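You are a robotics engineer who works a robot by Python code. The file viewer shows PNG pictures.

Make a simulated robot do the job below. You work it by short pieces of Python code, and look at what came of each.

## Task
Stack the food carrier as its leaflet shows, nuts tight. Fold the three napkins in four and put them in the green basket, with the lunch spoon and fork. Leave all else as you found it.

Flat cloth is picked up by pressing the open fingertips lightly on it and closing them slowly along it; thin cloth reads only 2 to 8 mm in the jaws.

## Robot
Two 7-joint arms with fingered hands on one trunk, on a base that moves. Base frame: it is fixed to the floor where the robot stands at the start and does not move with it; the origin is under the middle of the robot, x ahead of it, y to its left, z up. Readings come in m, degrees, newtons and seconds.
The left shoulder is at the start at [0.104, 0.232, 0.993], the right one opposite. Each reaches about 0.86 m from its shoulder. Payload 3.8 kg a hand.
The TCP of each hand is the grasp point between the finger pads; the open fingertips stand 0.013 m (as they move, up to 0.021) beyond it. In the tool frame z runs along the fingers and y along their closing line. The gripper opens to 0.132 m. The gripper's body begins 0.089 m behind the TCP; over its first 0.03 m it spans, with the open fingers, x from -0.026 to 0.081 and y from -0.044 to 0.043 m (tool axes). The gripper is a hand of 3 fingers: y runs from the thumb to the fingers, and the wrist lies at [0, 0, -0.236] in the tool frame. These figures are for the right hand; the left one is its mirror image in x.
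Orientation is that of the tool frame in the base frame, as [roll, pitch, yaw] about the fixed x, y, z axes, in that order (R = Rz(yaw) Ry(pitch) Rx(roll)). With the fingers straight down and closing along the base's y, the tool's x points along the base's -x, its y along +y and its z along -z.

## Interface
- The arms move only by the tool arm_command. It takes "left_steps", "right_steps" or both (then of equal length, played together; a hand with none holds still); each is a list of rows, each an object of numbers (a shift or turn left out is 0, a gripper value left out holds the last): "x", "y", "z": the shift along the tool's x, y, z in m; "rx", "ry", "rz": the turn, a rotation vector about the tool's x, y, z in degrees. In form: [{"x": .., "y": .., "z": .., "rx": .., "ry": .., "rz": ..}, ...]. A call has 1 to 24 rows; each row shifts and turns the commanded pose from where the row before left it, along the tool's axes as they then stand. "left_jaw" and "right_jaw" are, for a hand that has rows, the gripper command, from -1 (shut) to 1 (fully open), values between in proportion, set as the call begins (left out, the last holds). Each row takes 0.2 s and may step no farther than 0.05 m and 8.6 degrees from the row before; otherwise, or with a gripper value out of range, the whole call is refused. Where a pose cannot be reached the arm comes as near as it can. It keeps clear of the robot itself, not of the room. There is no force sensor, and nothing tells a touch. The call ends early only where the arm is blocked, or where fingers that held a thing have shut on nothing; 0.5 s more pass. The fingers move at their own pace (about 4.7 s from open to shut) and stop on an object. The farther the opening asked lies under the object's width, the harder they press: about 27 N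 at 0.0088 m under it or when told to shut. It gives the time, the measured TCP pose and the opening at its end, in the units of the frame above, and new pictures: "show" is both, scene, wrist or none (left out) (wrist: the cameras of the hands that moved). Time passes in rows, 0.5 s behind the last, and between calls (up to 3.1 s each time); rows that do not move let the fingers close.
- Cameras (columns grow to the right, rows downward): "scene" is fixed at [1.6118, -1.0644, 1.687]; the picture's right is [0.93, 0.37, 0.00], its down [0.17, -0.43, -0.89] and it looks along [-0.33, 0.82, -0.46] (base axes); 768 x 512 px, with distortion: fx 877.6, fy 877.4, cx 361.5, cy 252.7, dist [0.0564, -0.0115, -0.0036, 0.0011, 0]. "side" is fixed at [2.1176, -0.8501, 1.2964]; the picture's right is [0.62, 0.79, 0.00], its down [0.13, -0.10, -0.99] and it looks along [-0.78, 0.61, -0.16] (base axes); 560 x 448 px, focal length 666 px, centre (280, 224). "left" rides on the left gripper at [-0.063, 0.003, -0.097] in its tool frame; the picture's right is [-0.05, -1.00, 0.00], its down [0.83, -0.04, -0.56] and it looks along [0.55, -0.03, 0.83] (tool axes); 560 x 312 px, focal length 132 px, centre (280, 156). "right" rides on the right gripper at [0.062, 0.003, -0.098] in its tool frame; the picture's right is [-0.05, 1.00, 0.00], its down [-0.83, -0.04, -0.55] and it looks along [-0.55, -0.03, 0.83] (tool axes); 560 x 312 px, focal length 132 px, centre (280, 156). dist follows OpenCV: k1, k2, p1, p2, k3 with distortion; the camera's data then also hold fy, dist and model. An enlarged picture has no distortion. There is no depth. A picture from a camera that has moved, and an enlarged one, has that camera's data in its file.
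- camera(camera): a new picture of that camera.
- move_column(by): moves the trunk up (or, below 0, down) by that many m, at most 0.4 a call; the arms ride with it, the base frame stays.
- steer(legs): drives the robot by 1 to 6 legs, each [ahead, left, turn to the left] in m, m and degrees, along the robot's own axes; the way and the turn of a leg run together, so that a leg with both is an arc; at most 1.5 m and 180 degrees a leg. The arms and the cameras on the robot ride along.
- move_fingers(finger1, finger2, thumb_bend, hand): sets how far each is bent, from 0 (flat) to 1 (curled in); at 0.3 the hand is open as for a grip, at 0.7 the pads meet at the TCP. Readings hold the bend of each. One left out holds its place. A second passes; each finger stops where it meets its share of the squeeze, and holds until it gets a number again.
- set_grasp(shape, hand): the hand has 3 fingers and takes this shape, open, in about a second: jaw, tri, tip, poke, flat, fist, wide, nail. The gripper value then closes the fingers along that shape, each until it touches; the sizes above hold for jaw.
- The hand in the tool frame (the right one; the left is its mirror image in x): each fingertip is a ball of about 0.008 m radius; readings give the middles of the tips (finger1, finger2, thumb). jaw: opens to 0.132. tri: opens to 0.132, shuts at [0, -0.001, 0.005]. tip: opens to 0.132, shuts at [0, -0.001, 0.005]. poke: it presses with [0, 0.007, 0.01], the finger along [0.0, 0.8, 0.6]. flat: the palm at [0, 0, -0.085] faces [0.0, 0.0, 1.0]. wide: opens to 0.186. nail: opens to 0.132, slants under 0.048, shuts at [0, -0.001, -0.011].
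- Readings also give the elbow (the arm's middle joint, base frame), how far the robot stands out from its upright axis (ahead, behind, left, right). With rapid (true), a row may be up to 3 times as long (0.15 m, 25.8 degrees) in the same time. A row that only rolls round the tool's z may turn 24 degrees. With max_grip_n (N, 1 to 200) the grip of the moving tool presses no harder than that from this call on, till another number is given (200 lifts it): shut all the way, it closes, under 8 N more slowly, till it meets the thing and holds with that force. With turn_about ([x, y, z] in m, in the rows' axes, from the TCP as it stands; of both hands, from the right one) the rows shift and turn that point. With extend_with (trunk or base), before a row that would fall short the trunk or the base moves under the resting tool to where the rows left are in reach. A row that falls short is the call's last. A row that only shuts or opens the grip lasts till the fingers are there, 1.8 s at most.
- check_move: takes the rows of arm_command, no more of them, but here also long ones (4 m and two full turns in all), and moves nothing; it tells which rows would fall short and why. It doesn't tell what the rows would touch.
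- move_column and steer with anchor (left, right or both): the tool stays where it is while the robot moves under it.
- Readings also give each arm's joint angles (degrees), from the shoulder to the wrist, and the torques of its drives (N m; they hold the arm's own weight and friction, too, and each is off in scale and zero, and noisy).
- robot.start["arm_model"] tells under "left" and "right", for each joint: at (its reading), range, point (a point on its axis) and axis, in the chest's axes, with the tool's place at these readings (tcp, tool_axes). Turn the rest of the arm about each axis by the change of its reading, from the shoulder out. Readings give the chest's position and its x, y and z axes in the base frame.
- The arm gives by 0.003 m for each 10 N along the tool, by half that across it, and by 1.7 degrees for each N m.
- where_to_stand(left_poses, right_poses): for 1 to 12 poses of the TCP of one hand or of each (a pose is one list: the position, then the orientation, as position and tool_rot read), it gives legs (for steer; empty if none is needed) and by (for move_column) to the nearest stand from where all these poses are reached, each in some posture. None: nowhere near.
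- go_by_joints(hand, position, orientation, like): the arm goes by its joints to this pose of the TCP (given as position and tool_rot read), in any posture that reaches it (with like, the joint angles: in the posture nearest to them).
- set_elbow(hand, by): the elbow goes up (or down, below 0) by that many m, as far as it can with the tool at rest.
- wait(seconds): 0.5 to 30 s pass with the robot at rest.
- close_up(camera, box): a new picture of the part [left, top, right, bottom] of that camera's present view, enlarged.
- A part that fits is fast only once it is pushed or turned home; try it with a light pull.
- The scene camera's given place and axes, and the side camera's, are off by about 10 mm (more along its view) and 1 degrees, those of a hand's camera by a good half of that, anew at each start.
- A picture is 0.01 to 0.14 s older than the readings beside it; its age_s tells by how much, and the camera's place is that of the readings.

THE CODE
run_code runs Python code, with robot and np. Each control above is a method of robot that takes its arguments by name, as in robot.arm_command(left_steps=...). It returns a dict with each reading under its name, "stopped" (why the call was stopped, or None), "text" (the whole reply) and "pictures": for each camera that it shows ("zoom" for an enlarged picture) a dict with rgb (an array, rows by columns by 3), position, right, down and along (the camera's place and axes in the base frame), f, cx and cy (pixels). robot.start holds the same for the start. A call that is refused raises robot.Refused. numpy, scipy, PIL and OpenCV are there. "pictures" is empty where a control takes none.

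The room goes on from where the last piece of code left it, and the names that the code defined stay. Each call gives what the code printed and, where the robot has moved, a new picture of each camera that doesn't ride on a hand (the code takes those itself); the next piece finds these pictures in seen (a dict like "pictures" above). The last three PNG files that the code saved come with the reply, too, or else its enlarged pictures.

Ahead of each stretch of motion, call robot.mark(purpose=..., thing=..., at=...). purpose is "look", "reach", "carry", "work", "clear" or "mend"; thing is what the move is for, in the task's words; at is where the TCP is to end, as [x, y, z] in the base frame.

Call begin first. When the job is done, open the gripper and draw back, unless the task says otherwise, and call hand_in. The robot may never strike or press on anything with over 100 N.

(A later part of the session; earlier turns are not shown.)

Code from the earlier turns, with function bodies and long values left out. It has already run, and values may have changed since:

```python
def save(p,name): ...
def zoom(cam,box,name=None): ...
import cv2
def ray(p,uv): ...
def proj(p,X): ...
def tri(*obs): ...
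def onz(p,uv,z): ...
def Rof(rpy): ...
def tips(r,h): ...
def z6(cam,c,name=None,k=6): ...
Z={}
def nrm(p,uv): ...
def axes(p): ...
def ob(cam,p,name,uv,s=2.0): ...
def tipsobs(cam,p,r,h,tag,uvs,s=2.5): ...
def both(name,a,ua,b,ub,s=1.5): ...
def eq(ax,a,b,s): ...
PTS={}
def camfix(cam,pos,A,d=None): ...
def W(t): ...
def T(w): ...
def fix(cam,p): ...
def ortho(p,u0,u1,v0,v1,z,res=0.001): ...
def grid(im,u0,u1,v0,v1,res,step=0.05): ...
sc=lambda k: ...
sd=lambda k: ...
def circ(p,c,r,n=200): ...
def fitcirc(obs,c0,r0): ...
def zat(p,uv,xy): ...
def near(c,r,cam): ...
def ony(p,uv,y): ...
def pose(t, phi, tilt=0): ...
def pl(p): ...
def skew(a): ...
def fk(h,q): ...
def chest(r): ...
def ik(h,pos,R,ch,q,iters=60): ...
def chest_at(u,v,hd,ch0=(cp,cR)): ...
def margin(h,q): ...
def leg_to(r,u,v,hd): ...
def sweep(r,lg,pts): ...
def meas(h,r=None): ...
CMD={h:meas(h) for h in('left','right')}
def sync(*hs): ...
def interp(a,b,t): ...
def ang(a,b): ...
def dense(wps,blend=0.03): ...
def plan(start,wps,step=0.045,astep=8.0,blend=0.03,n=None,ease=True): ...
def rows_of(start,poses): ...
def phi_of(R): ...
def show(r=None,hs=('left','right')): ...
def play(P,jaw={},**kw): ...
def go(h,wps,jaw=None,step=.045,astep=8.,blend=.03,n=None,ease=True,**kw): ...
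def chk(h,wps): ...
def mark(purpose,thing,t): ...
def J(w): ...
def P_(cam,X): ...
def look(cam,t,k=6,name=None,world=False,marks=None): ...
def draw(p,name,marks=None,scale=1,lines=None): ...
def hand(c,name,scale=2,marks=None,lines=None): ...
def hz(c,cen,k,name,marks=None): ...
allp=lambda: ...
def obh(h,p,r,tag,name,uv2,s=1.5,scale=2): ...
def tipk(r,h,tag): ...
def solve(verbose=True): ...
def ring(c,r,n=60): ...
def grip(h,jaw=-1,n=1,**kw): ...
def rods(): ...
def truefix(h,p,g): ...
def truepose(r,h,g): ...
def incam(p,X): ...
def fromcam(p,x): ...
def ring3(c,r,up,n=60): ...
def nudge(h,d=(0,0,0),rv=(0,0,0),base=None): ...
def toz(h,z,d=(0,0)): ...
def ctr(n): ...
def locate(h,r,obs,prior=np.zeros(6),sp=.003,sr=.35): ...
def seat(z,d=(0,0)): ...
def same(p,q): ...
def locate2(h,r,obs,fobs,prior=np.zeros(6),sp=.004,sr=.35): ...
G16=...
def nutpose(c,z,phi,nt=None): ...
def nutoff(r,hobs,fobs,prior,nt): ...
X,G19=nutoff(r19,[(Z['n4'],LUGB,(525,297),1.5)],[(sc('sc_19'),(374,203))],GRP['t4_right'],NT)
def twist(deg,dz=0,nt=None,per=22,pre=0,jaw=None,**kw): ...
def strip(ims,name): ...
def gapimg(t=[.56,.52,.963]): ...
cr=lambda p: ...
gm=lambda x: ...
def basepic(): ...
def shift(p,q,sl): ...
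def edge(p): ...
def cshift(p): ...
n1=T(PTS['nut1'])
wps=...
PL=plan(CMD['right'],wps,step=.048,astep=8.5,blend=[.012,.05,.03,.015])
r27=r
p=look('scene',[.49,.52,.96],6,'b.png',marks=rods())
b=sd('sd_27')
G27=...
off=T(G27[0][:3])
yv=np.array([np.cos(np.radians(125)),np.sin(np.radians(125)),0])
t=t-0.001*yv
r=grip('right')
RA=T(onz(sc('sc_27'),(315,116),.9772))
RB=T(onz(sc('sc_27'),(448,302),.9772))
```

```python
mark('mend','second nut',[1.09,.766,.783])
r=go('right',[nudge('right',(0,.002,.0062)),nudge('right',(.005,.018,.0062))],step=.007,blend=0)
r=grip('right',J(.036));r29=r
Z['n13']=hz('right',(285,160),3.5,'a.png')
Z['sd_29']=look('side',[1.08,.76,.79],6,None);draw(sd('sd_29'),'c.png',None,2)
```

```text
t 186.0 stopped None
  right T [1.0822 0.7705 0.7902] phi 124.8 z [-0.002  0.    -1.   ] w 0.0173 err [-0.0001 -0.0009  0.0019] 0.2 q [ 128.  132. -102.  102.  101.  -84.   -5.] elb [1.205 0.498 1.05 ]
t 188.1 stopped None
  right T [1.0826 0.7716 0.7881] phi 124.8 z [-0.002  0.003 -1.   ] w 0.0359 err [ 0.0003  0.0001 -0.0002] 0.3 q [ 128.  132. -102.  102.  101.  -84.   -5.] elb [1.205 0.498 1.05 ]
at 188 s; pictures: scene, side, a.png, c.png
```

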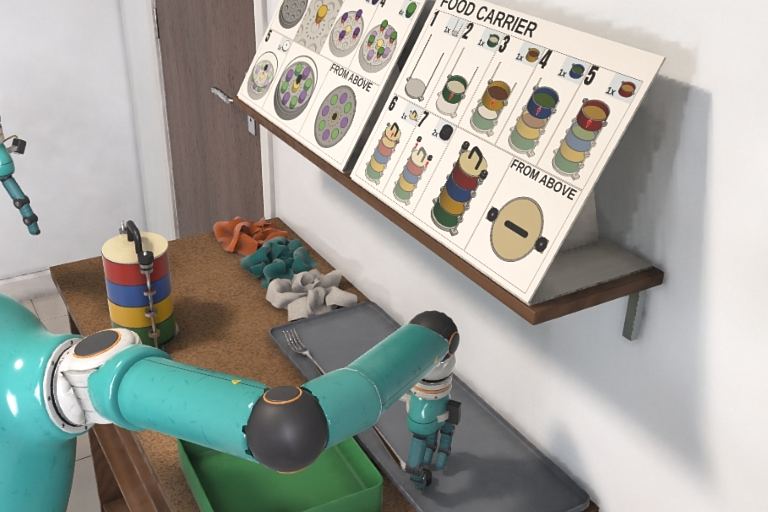

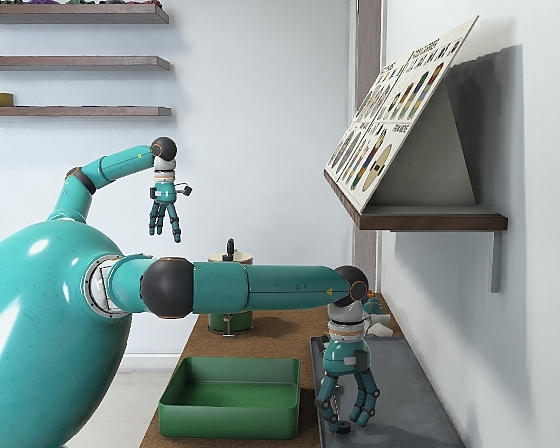

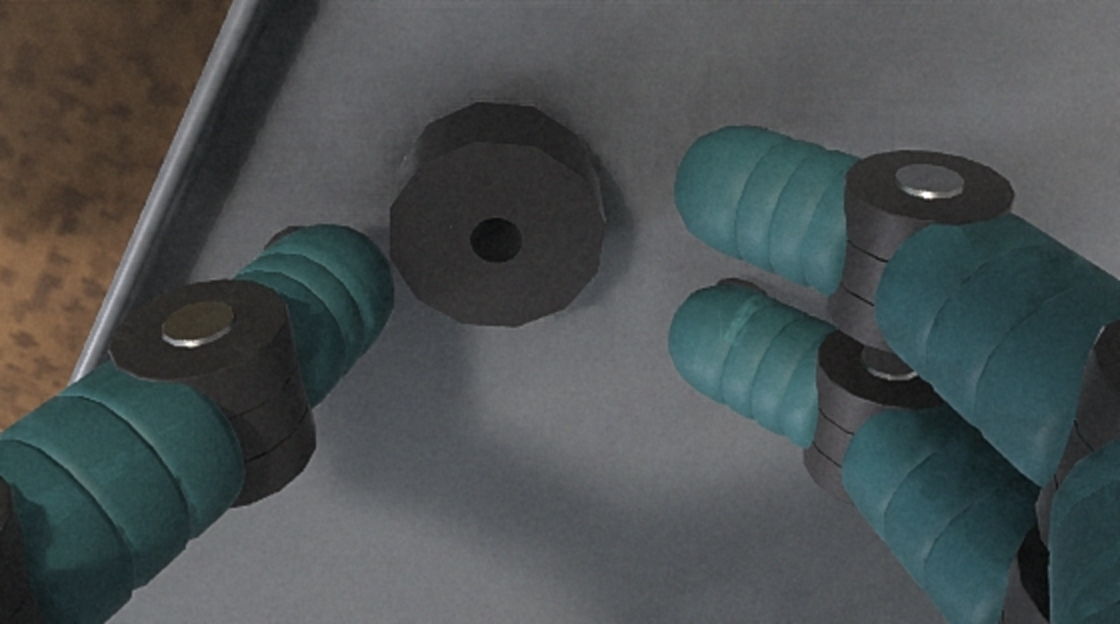

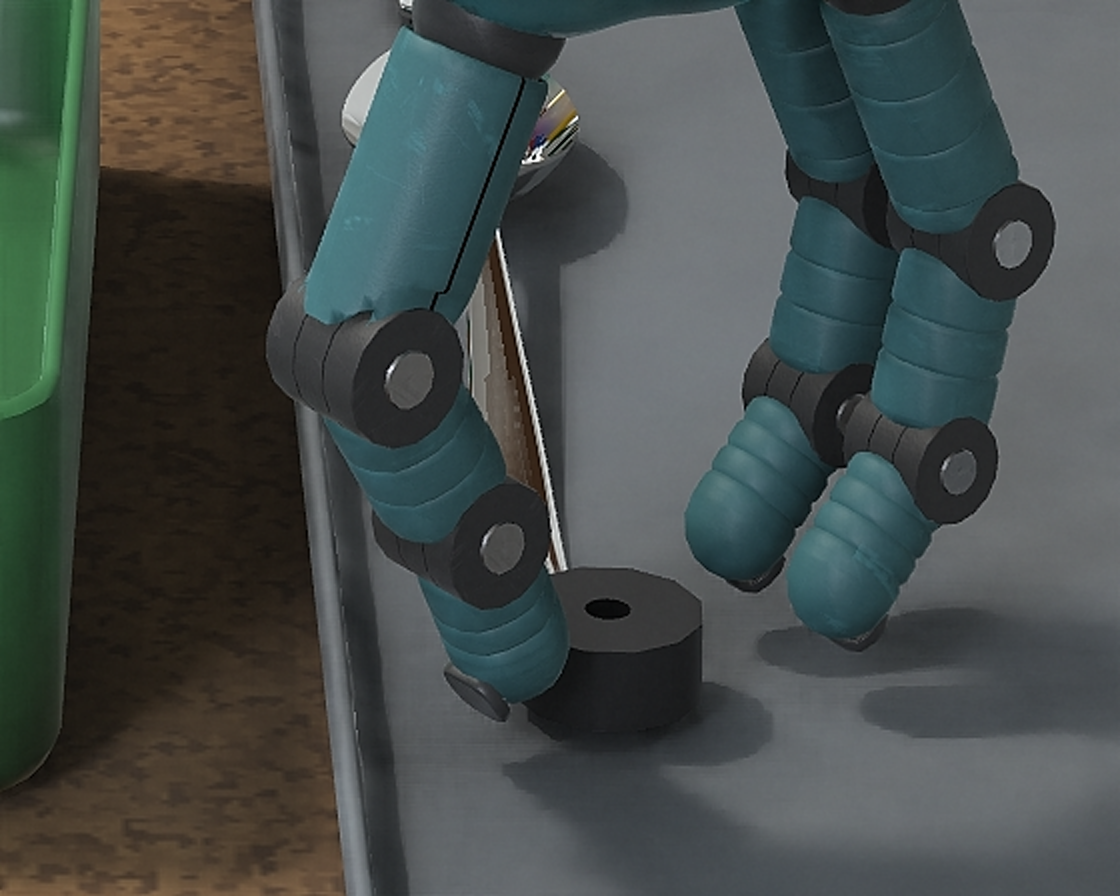

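```python
pn=truefix('right',Z['n13'],(G27[0],np.array(r29['right_position'])))
X=onz(pn,(248,120),.7832);p_,R_=meas('right',r29);d=R_.T@(X-p_-G27[0][:3]);print(T(X),d)
mv=R_@np.array([d[0],d[1]-.0012,0]);mv=T(mv)
r=go('right',[nudge('right',(mv[0],mv[1],-.002)),nudge('right',(mv[0],mv[1],-.0058))],n=2,blend=0)
r=grip('right');r30=r;print(r['right_fingertips'])
Z['n14']=hz('right',(285,160),3.5,'a.png')
Z['sd_30']=look('side',[1.08,.76,.79],6,None);draw(sd('sd_30'),'c.png',None,2)
```

```text
[1.0875 0.7668 0.7832] [ 0.005  -0.0042  0.0064]
t 188.8 stopped None
  right T [1.0814 0.7641 0.7819] phi 124.9 z [-0.002  0.003 -1.   ] w 0.0359 err [ 0.0001 -0.0001 -0.0006] 0.2 q [ 128.  133. -103.  104.  100.  -84.   -4.] elb [1.208 0.493 1.046]
t 190.3 stopped None
  right T [1.0814 0.7642 0.7819] phi 124.8 z [-0.002  0.003 -1.   ] w 0.0186 err [ 0.0002 -0.     -0.0006] 0.3 q [ 128.  133. -103.  104.  100.  -83.   -4.] elb [1.207 0.494 1.046]
[[0.0123, 0.0166, 0.0048], [-0.0123, 0.0171, 0.0046], [0.0006, -0.0166, 0.0035]]
at 190 s; pictures: scene, side, a.png, c.png
```

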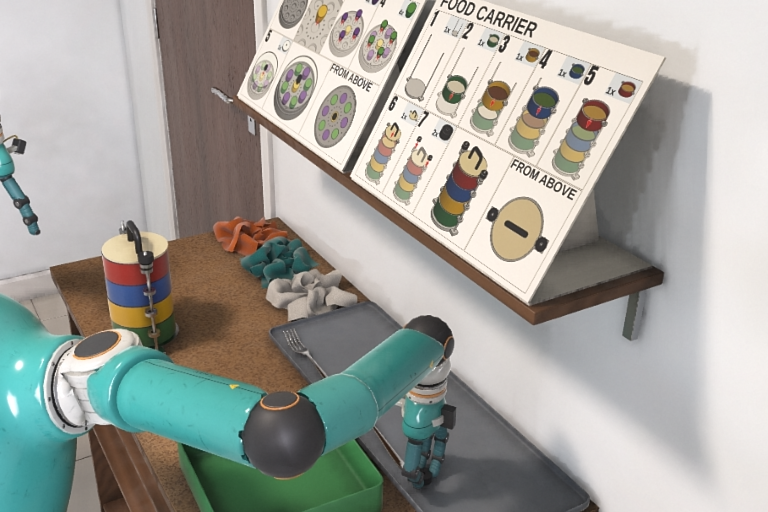

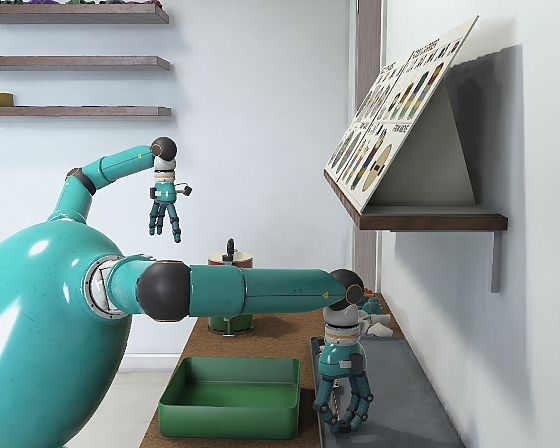

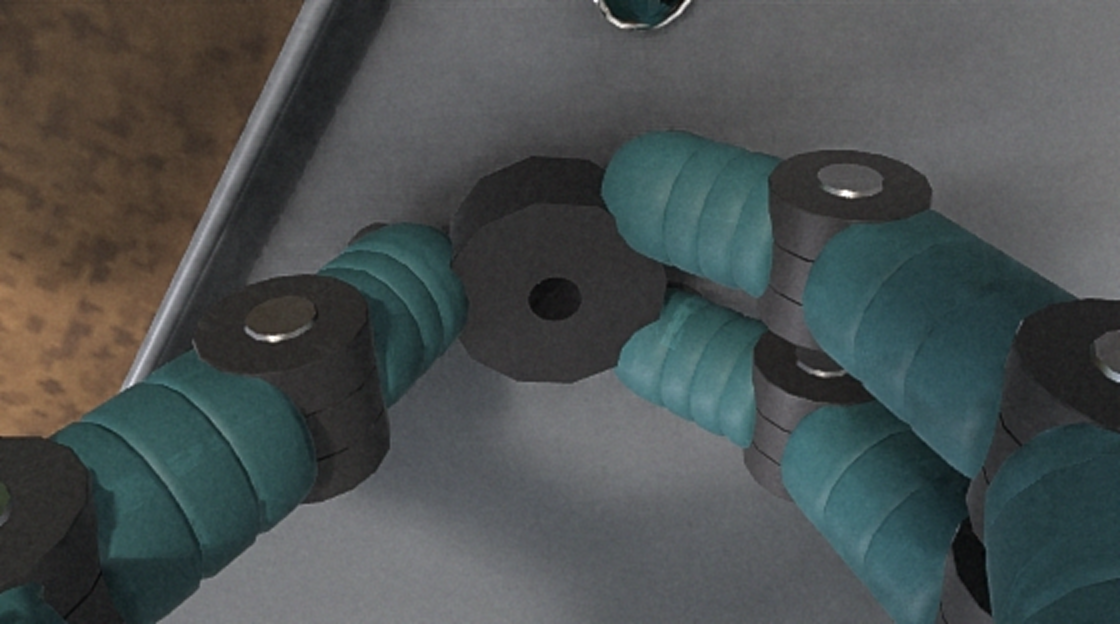

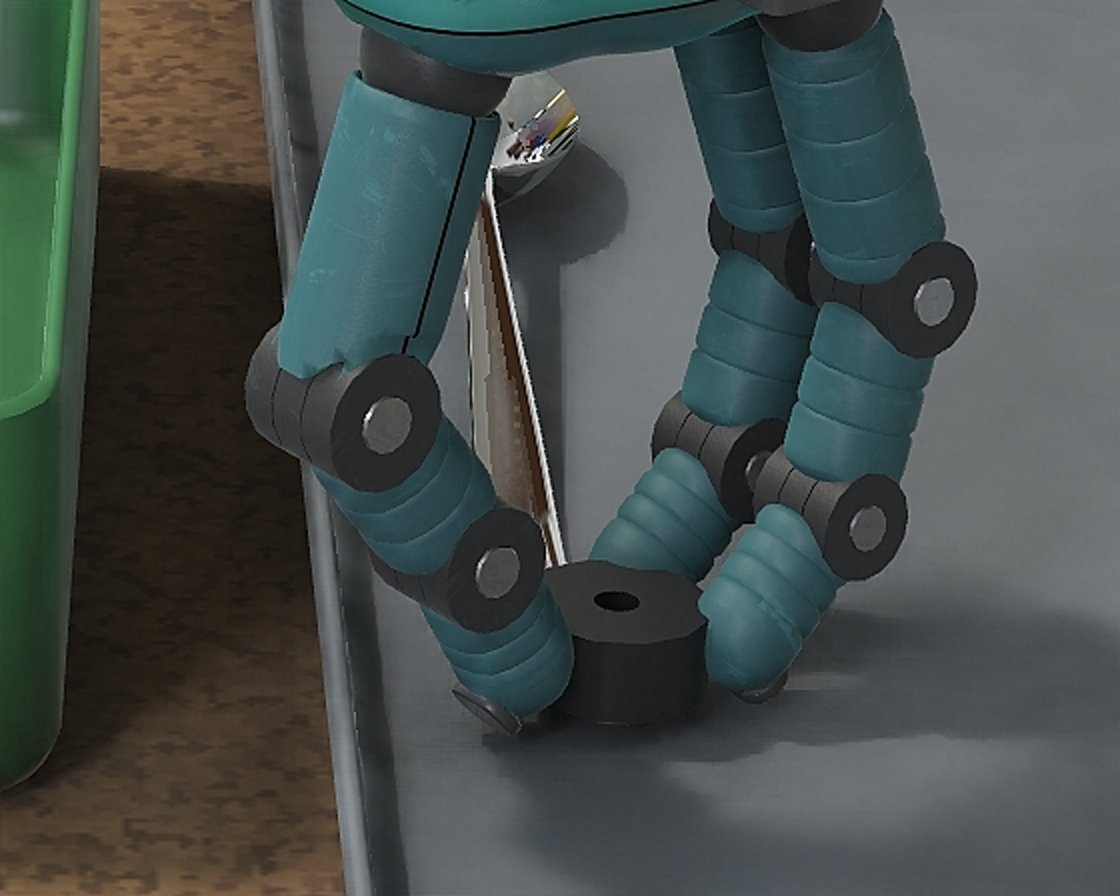

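```python
ta=RA-np.array([-.0036,.0025,0])
mark('carry','second nut',[ta[0],ta[1],.975])
wps=[nudge('right',(0,.002,.075)),pose([1.04,.725,.872],137),pose([.66,.60,1.025],235),pose([.47,.55,1.028],272),nutpose(ta,1.018,280),nutpose(ta,.998,280)]
print(chk('right',wps))
r=go('right',wps,step=.046,astep=8.4,blend=[.015,.03,.04,.02,.007]);r31=r
Z['n15']=hz('right',(285,140),5,'a.png')
Z['sc_31']=look('scene',[.42,.52,.985],12,'b.png',marks=[W(RA)])
Z['sd_31']=look('side',[.42,.52,.985],12,None);draw(sd('sd_31'),'c.png',[W(RA)],2)
```

```text
every row is in reach
right fingertips at the last pose, as now bent (base frame): [[0.66, 0.118, 0.992], [0.639, 0.13, 0.992], [0.665, 0.153, 0.994]]
t 195.2 stopped None
  right T [0.4228 0.5221 0.9973] phi 280.0 z [-0.003  0.005 -1.   ] w 0.0175 err [-0.0003  0.0015 -0.0007] 0.3 q [ 149.   26.  -71.   59.  108. -108.  -85.] elb [0.7   0.567 1.131]
at 195 s; pictures: scene, side, a.png, b.png, c.png
```

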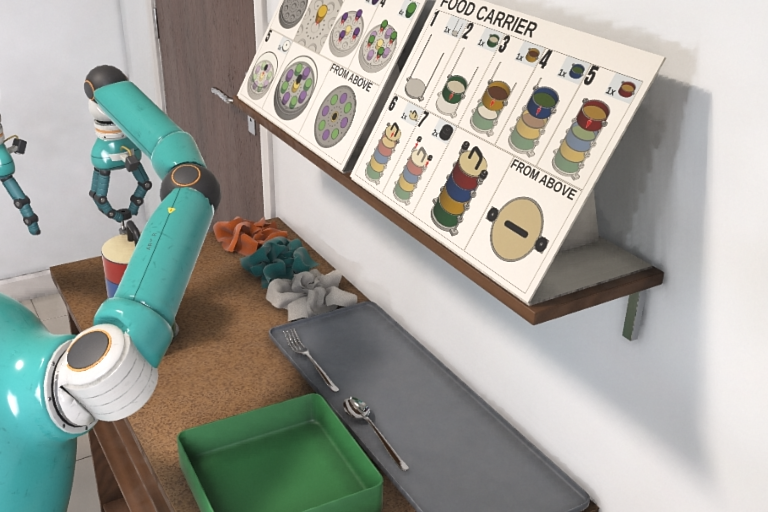

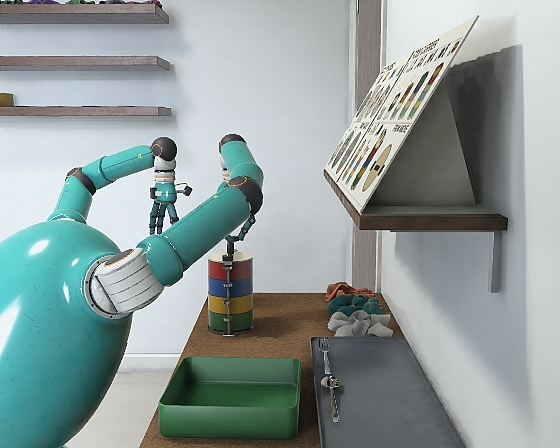

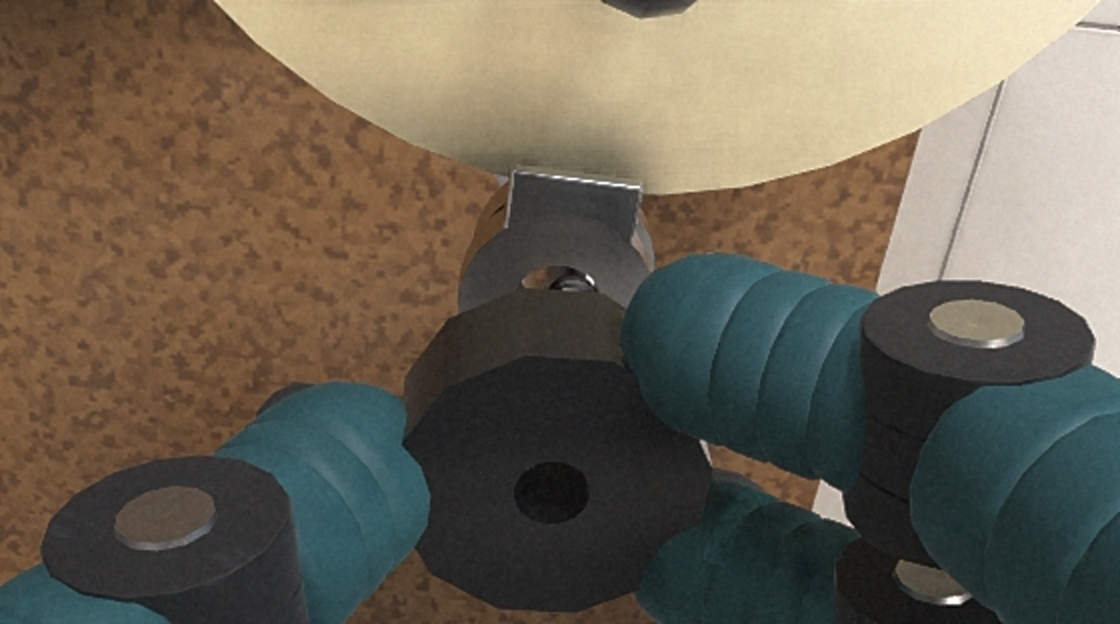

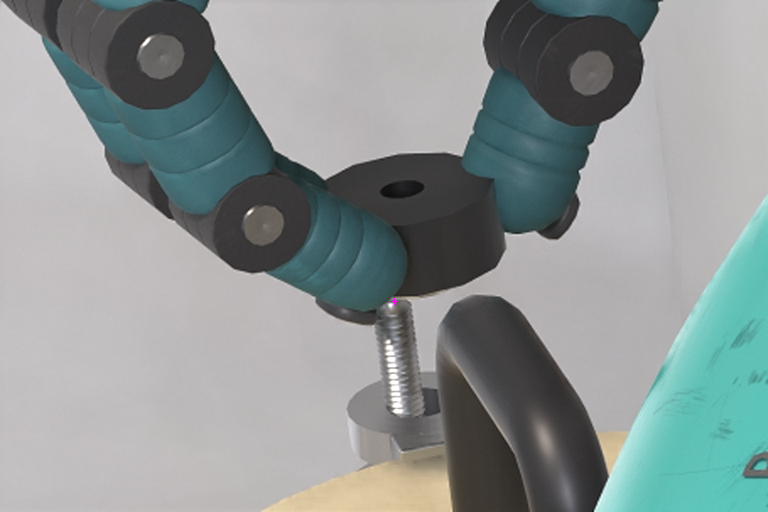

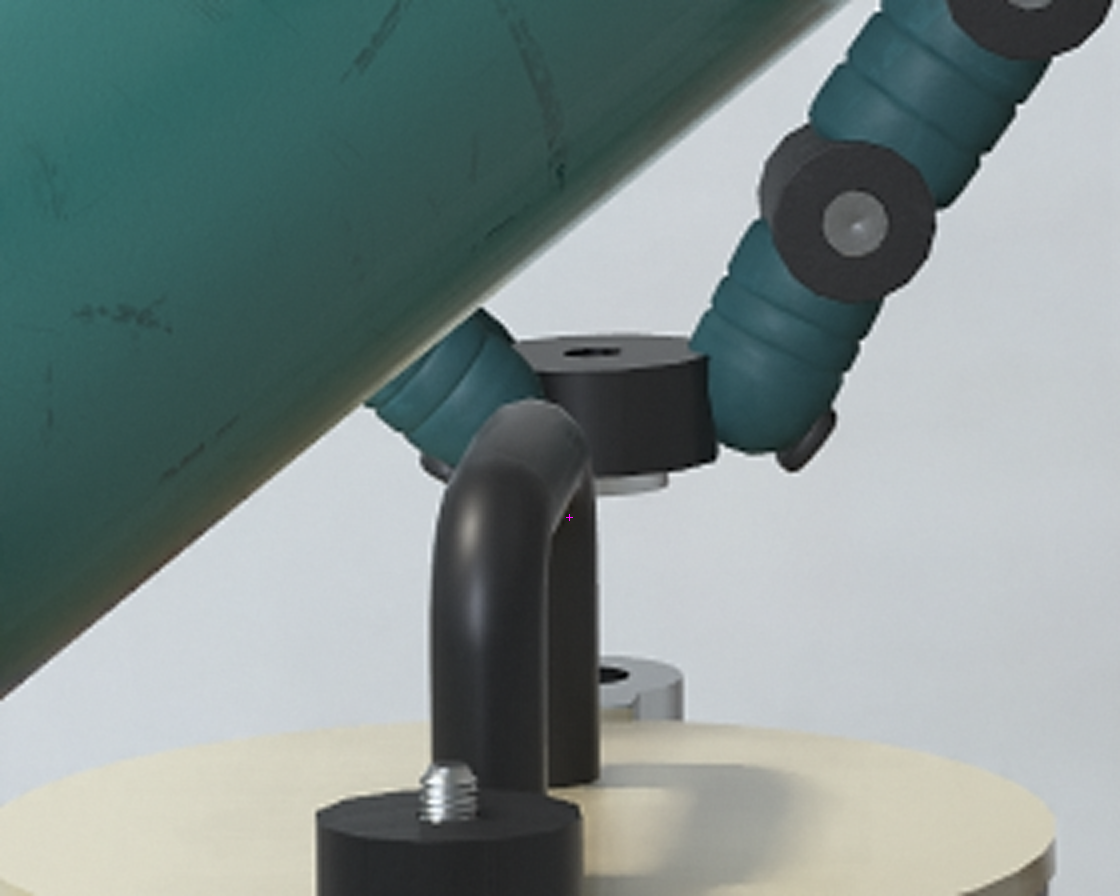

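```python
X,e=tri((sc('sc_31'),(402,189)),(sd('sd_31'),(593/2,352/2)));print(T(X),e,RA,T(X)-RA)
LA,e=tri((sc('sc_31'),(412,403)),(sd('sd_31'),(586/2,674/2)));print('lugA',T(LA),e)
pc=fix('right',Z['n15']);p_,R_=meas('right',r31);o,d=ray(pc,(551/2,492/2));o=R_.T@(o-p_);d=R_.T@d;NT2=o+d*(-0.0003-o[2])/d[2];print(NT2)
X2,G31=nutoff(r31,[(Z['n15'],LA,(556,304),2)],[(sc('sc_31'),(402,189)),(sd('sd_31'),(593/2,352/2))],G19,NT2);print(X2,X2-RA)
```

```text
[0.4213 0.5239 0.9962] [0.0001, 0.0001] [0.4201 0.5208 0.9772] [0.0012 0.0031 0.019 ]
lugA [0.418  0.5222 0.9586] [0.0003, 0.0003]
[-0.0001  0.0018 -0.0003]
offset [-0.0035  0.0038 -0.002 ] [-0.33  0.54 -0.34] res [ 0.3  2.8 -1.7 -1.   1.8  0.9]
[0.4195 0.5241 0.9956] [-0.0006  0.0033  0.0184]
at 195 s; pictures: none, as the robot has not moved
```

```python
NT=NT2.copy();NT[1]=.002
a=nudge('right',(-.0007,-.0035,-.0012));b=nudge('right',(0,0,-.003),base=a);c_=nudge('right',(0,0,-.003),base=b)
r=play({'right':[a,b,c_]});print(r['right_joint torques'],r31['right_joint torques'])
Z['n16']=hz('right',(285,140),5,'a.png')
Z['sc_32']=look('scene',[.42,.52,.985],12,'b.png',marks=[W(RA)])
Z['sd_32']=look('side',[.42,.52,.985],12,None);draw(sd('sd_32'),'c.png',[W(RA)],2)
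```

```text
t 196.1 stopped None
  right T [0.4219 0.5188 0.9904] phi 279.9 z [-0.003  0.005 -1.   ] w 0.0178 err [-0.0005  0.0017 -0.0004] 0.3 q [ 149.   26.  -72.   61.  109. -107.  -84.] elb [0.701 0.569 1.132]
[19.64, 5.53, 4.89, -1.92, 0.13, -0.14, -0.08] [20.48, 5.78, 5.26, -1.57, 0.02, 0.13, -0.08]
at 196 s; pictures: scene, side, a.png, b.png, c.png
```

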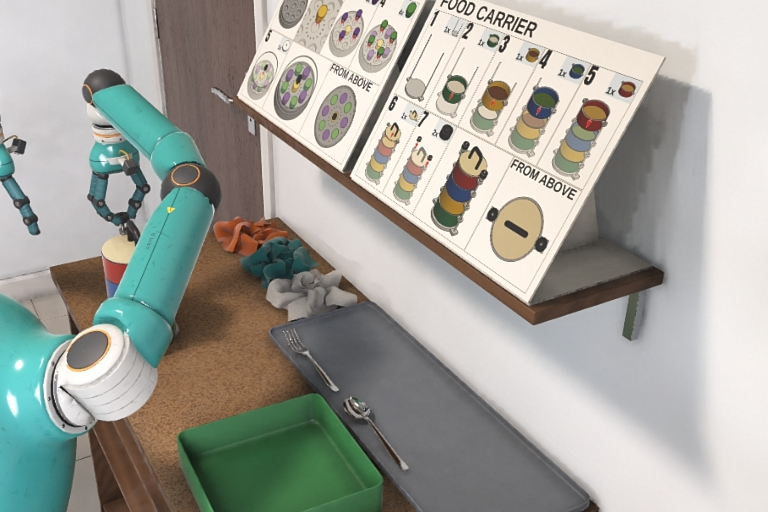

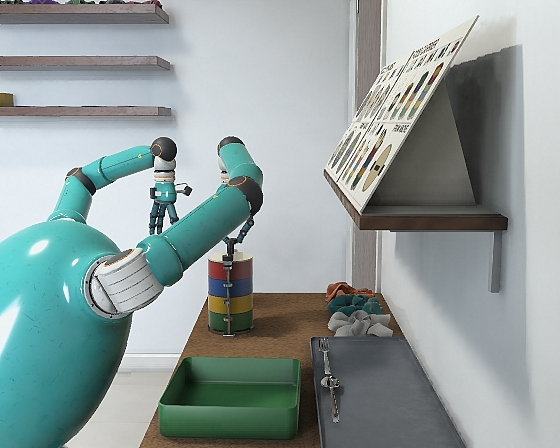

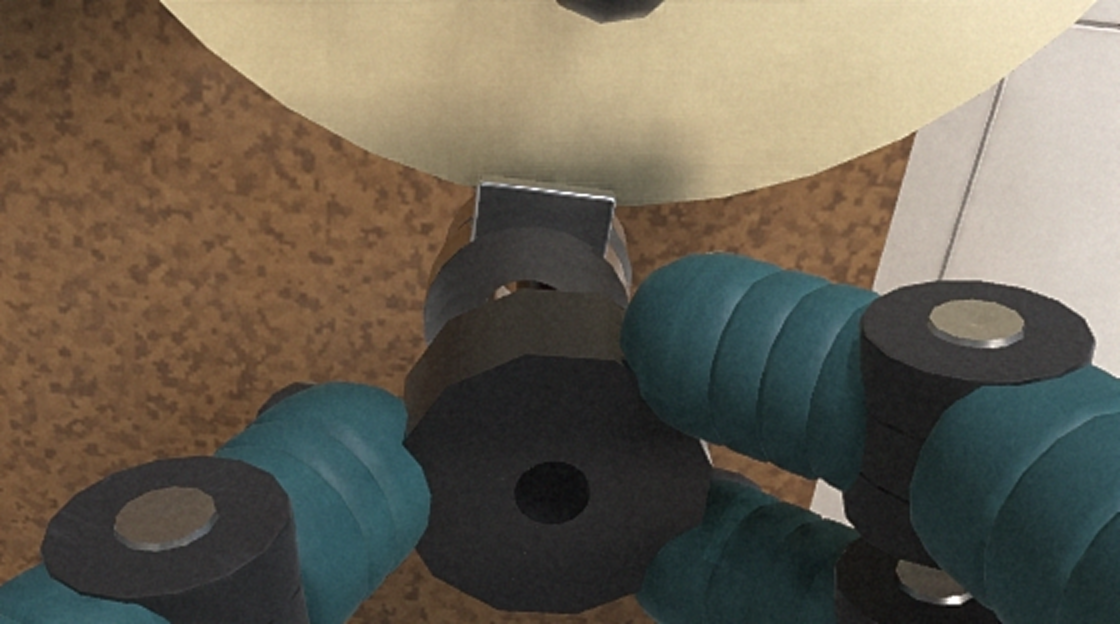

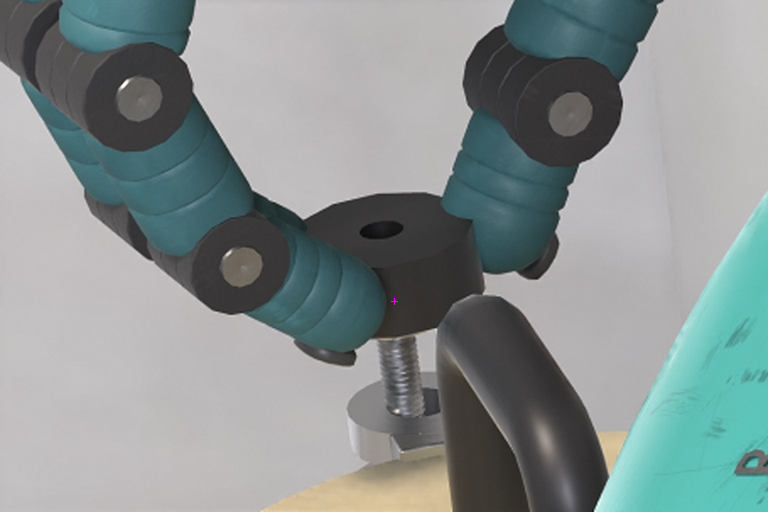

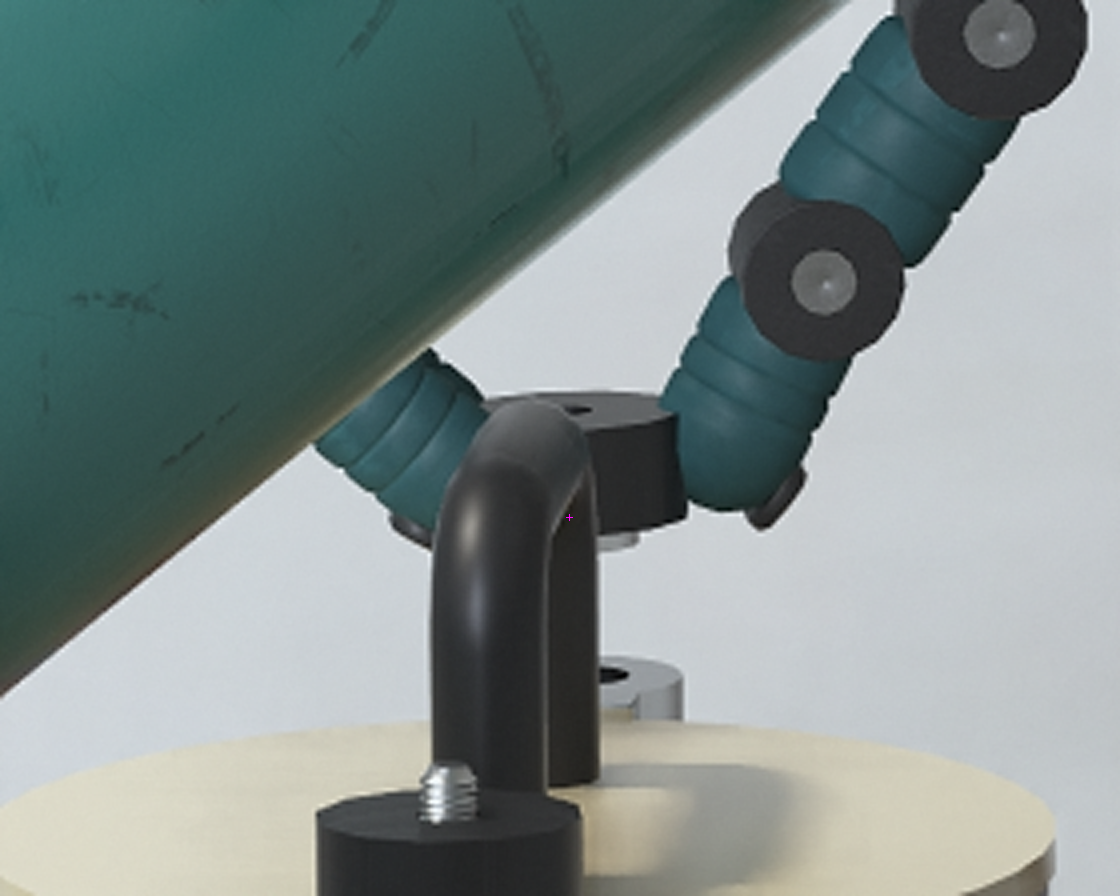

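```python
mark('work','second nut',[.422,.519,.973])
r=twist(-35,CMD['right'][0][2]-.9745,per=6)
def apic(): return gm(cv2.resize(look('scene',[.42,.52,.97],12)['rgb'][120:420,250:550],None,fx=1.5,fy=1.5,interpolation=cv2.INTER_CUBIC))
def apic2(): return gm(cv2.resize(look('side',[.42,.52,.965],12)['rgb'][130:300,220:390],(450,450),interpolation=cv2.INTER_CUBIC))
i0=apic2()
r=twist(108,.0005,per=22);TA=108
strip([i0,apic2(),apic()],'c.png')
Z['n17']=hz('right',(285,140),5,'a.png')
```

```text
t 197.8 stopped None
  right T [0.4201 0.5185 0.9762] phi 314.9 z [-0.002  0.    -1.   ] w 0.0178 err [-0.0012  0.0019  0.0017] 0.2 q [ 145.   26.  -68.   62.  105. -108. -118.] elb [0.697 0.576 1.114]
  tq [18.2, 4.29, 4.22, -0.52, 0.22, -0.49, -0.12]
t 199.3 stopped None
  right T [0.4236 0.5173 0.9751] phi 206.8 z [-0.001  0.005 -1.   ] w 0.0186 err [-0.0009  0.0014  0.0011] 0.4 q [ 151.   28.  -80.   64.  114. -101.  -11.] elb [0.709 0.57  1.14 ]
  tq [18.1, 5.35, 4.31, -2.64, 0.09, -0.41, -0.12]
at 199 s; pictures: scene, side, c.png, a.png
```

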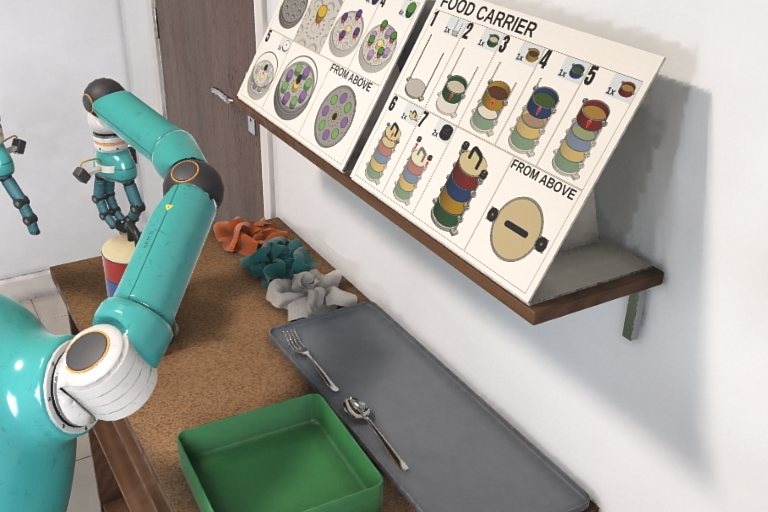

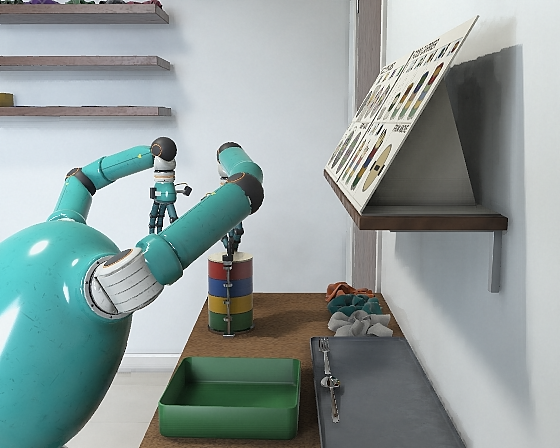

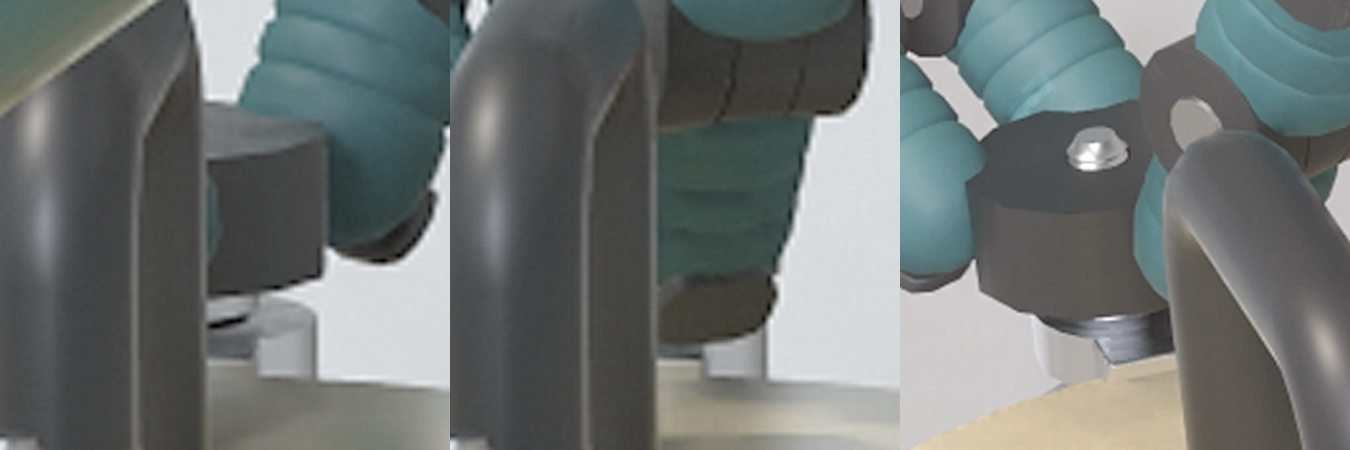

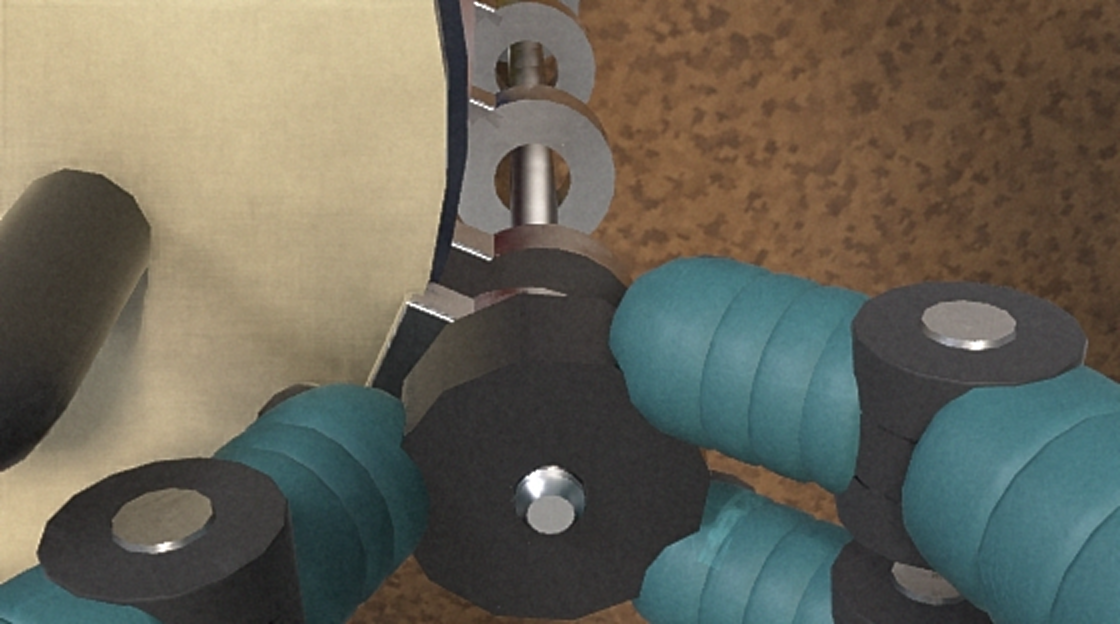

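```python
B0=basepic();ims=[apic()]
for i in range(8):
    r=twist(-108,-.0003,pre=1,jaw=J(.0335),per=22)
    r=twist(108,.0004,pre=1,jaw=-1,per=22);TA+=108
    ims.append(apic());s=cshift(basepic());print(TA,s)
    if r['right_joint torques'][6]>.08 or abs(s[2])>5 or abs(s[1][0])>5: break
strip([ims[0],ims[len(ims)//2],ims[-1]],'c.png')
```

```text
t 201.7 stopped None
  right T [0.4213 0.5186 0.9745] phi 314.9 z [ 0.001 -0.004 -1.   ] w 0.0346 err [-0.0001  0.002   0.0002] 0.2 q [ 145.   26.  -69.   63.  106. -107. -118.] elb [0.698 0.575 1.115]
  tq [20.39, 5.38, 5.26, -2.14, 0.01, 0.05, -0.09]
t 204.2 stopped None
  right T [0.4233 0.5167 0.9732] phi 206.6 z [-0.005  0.003 -1.   ] w 0.0205 err [-0.0012  0.0008 -0.0007] 0.5 q [ 150.   28.  -79.   65.  114. -101.  -10.] elb [0.71  0.572 1.139]
  tq [22.09, 7.25, 5.49, -3.47, -0.46, -0.36, -0.01]
216 (array([ 0.8, -0.2]), array([-0.7, -0.3]), 1.3)
t 206.7 stopped None
  right T [0.4207 0.5185 0.9743] phi 315.0 z [-0.001  0.004 -1.   ] w 0.0338 err [-0.0007  0.002   0.0001] 0.2 q [ 145.   26.  -69.   63.  105. -108. -117.] elb [0.698 0.576 1.113]
  tq [19.91, 5.41, 5.32, -1.56, 0.07, 0.02, -0.03]
t 209.4 stopped None
  right T [0.4225 0.5179 0.9731] phi 206.4 z [-0.007  0.002 -1.   ] w 0.0186 err [-0.002   0.0021 -0.0007] 0.7 q [ 150.   28.  -79.   65.  114. -101.  -10.] elb [0.71  0.573 1.138]
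  tq [20.45, 6.79, 5.58, -1.94, 0.3, -1.0, 0.0]
324 (array([ 1.1, -0.1]), array([-0.7, -0.4]), 2.5)
t 211.9 stopped None
  right T [0.4212 0.5188 0.9746] phi 314.8 z [ 0. -0. -1.] w 0.0332 err [-0.0001  0.0023  0.0005] 0.2 q [ 145.   26.  -69.   63.  106. -108. -117.] elb [0.698 0.576 1.114]
  tq [21.08, 4.55, 5.1, -1.85, 0.09, 0.0, -0.04]
t 215.1 stopped None
  right T [0.4243 0.5194 0.9733] phi 207.2 z [-0.001  0.002 -1.   ] w 0.0175 err [-0.0003  0.0035 -0.0004] 0.2 q [ 150.   28.  -78.   64.  113. -102.  -11.] elb [0.709 0.574 1.136]
  tq [22.24, 5.46, 6.11, -2.95, 0.33, -0.02, 0.14]
432 (array([ 0.4, -0. ]), array([-6.7,  0.9]), 2.6)
at 215 s; pictures: scene, side, c.png
```

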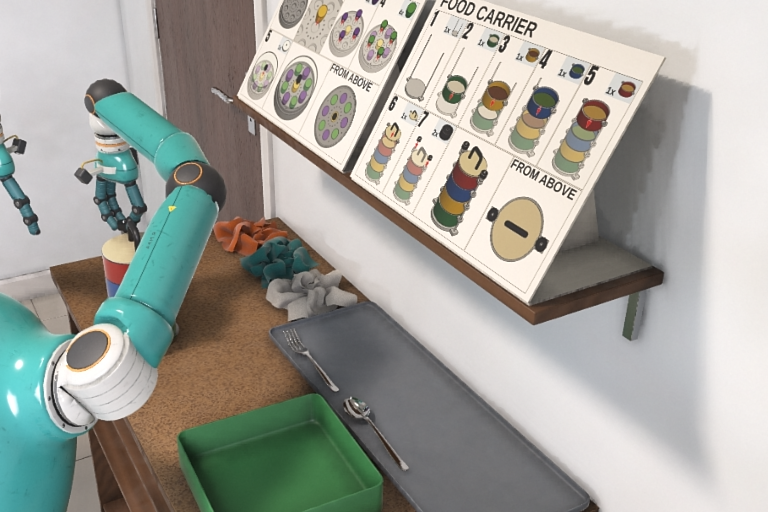

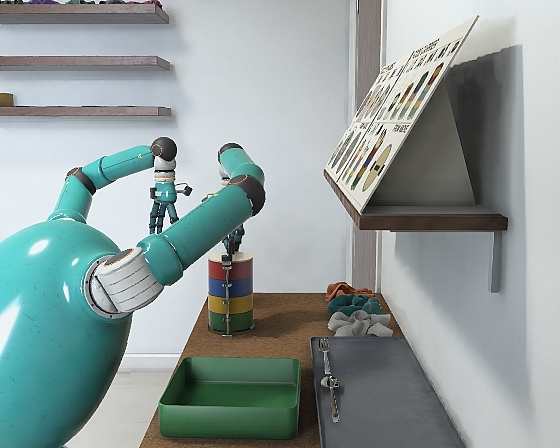

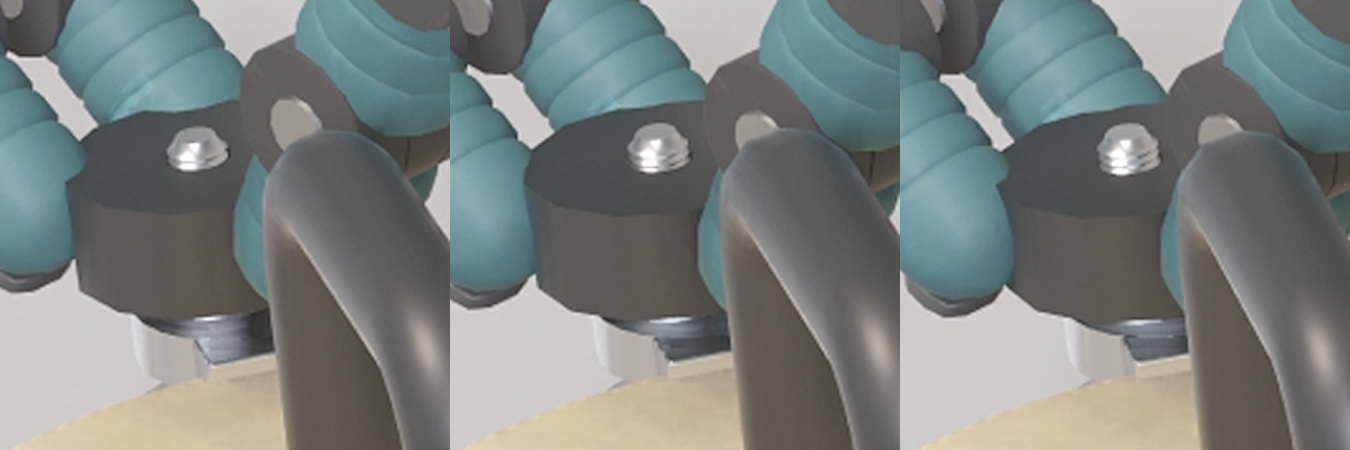

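```python
p=look('side',[.49,.52,.96],8,None);draw(fix('side',p),'c.png',None,2)
Z['n18']=hz('right',(265,140),4,'a.png')
p=hz('left',(500,60),3,'b.png')
```

```text
at 215 s; pictures: c.png, a.png, b.png
```

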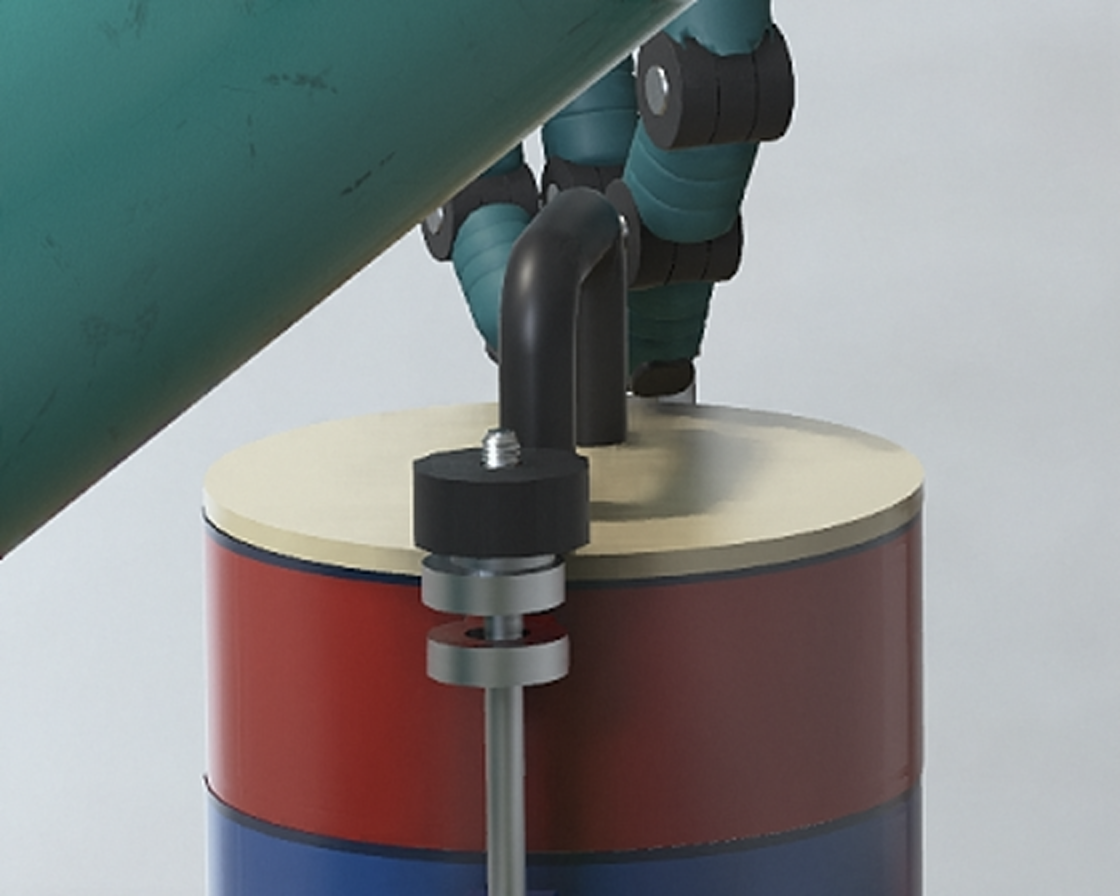

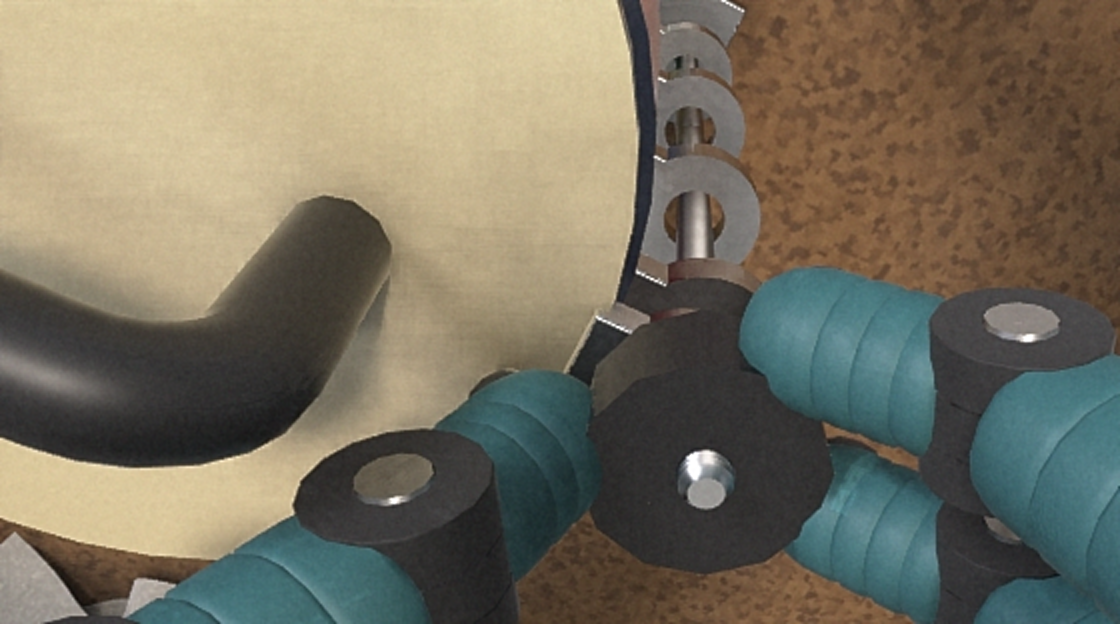

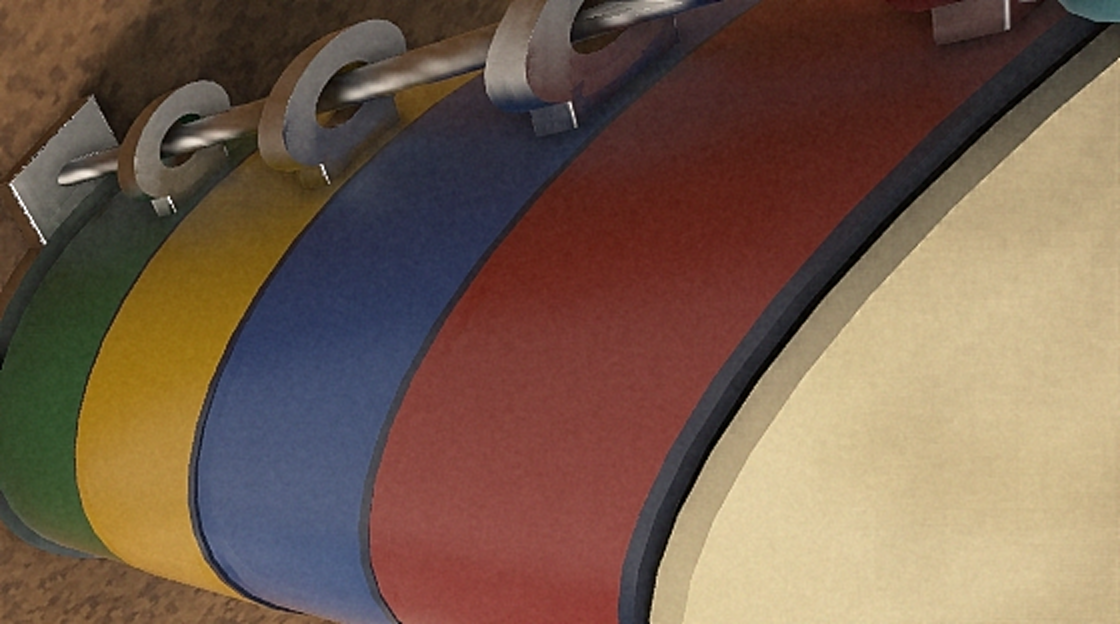

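```python
B1=basepic()
def cs2(p,B): return shift(B,p,np.s_[30:130,100:150]),shift(B,p,np.s_[150:220,225:325]),shift(B,p,np.s_[290:345,225:335])
r=twist(10,0,per=5);print(cs2(basepic(),B1))
for k in range(3): print(robot.camera(camera='side').get('right_joint torques'))
Z['n19']=hz('right',(265,140),4,'a.png')
```

```text
t 215.9 stopped None
  right T [0.425  0.5187 0.9734] phi 197.4 z [ 0.002  0.004 -1.   ] w 0.0173 err [ 0.0004  0.0032 -0.0003] 0.5 q [ 151.   28.  -80.   64.  115. -101.   -2.] elb [0.71  0.571 1.141]
  tq [23.4, 5.34, 6.61, -3.39, 0.28, 0.38, 0.22]
(array([-1.3,  0. ]), array([-4.9,  0.5]), array([-4.2,  0.4]))
None
None
None
at 216 s; pictures: scene, side, a.png
```

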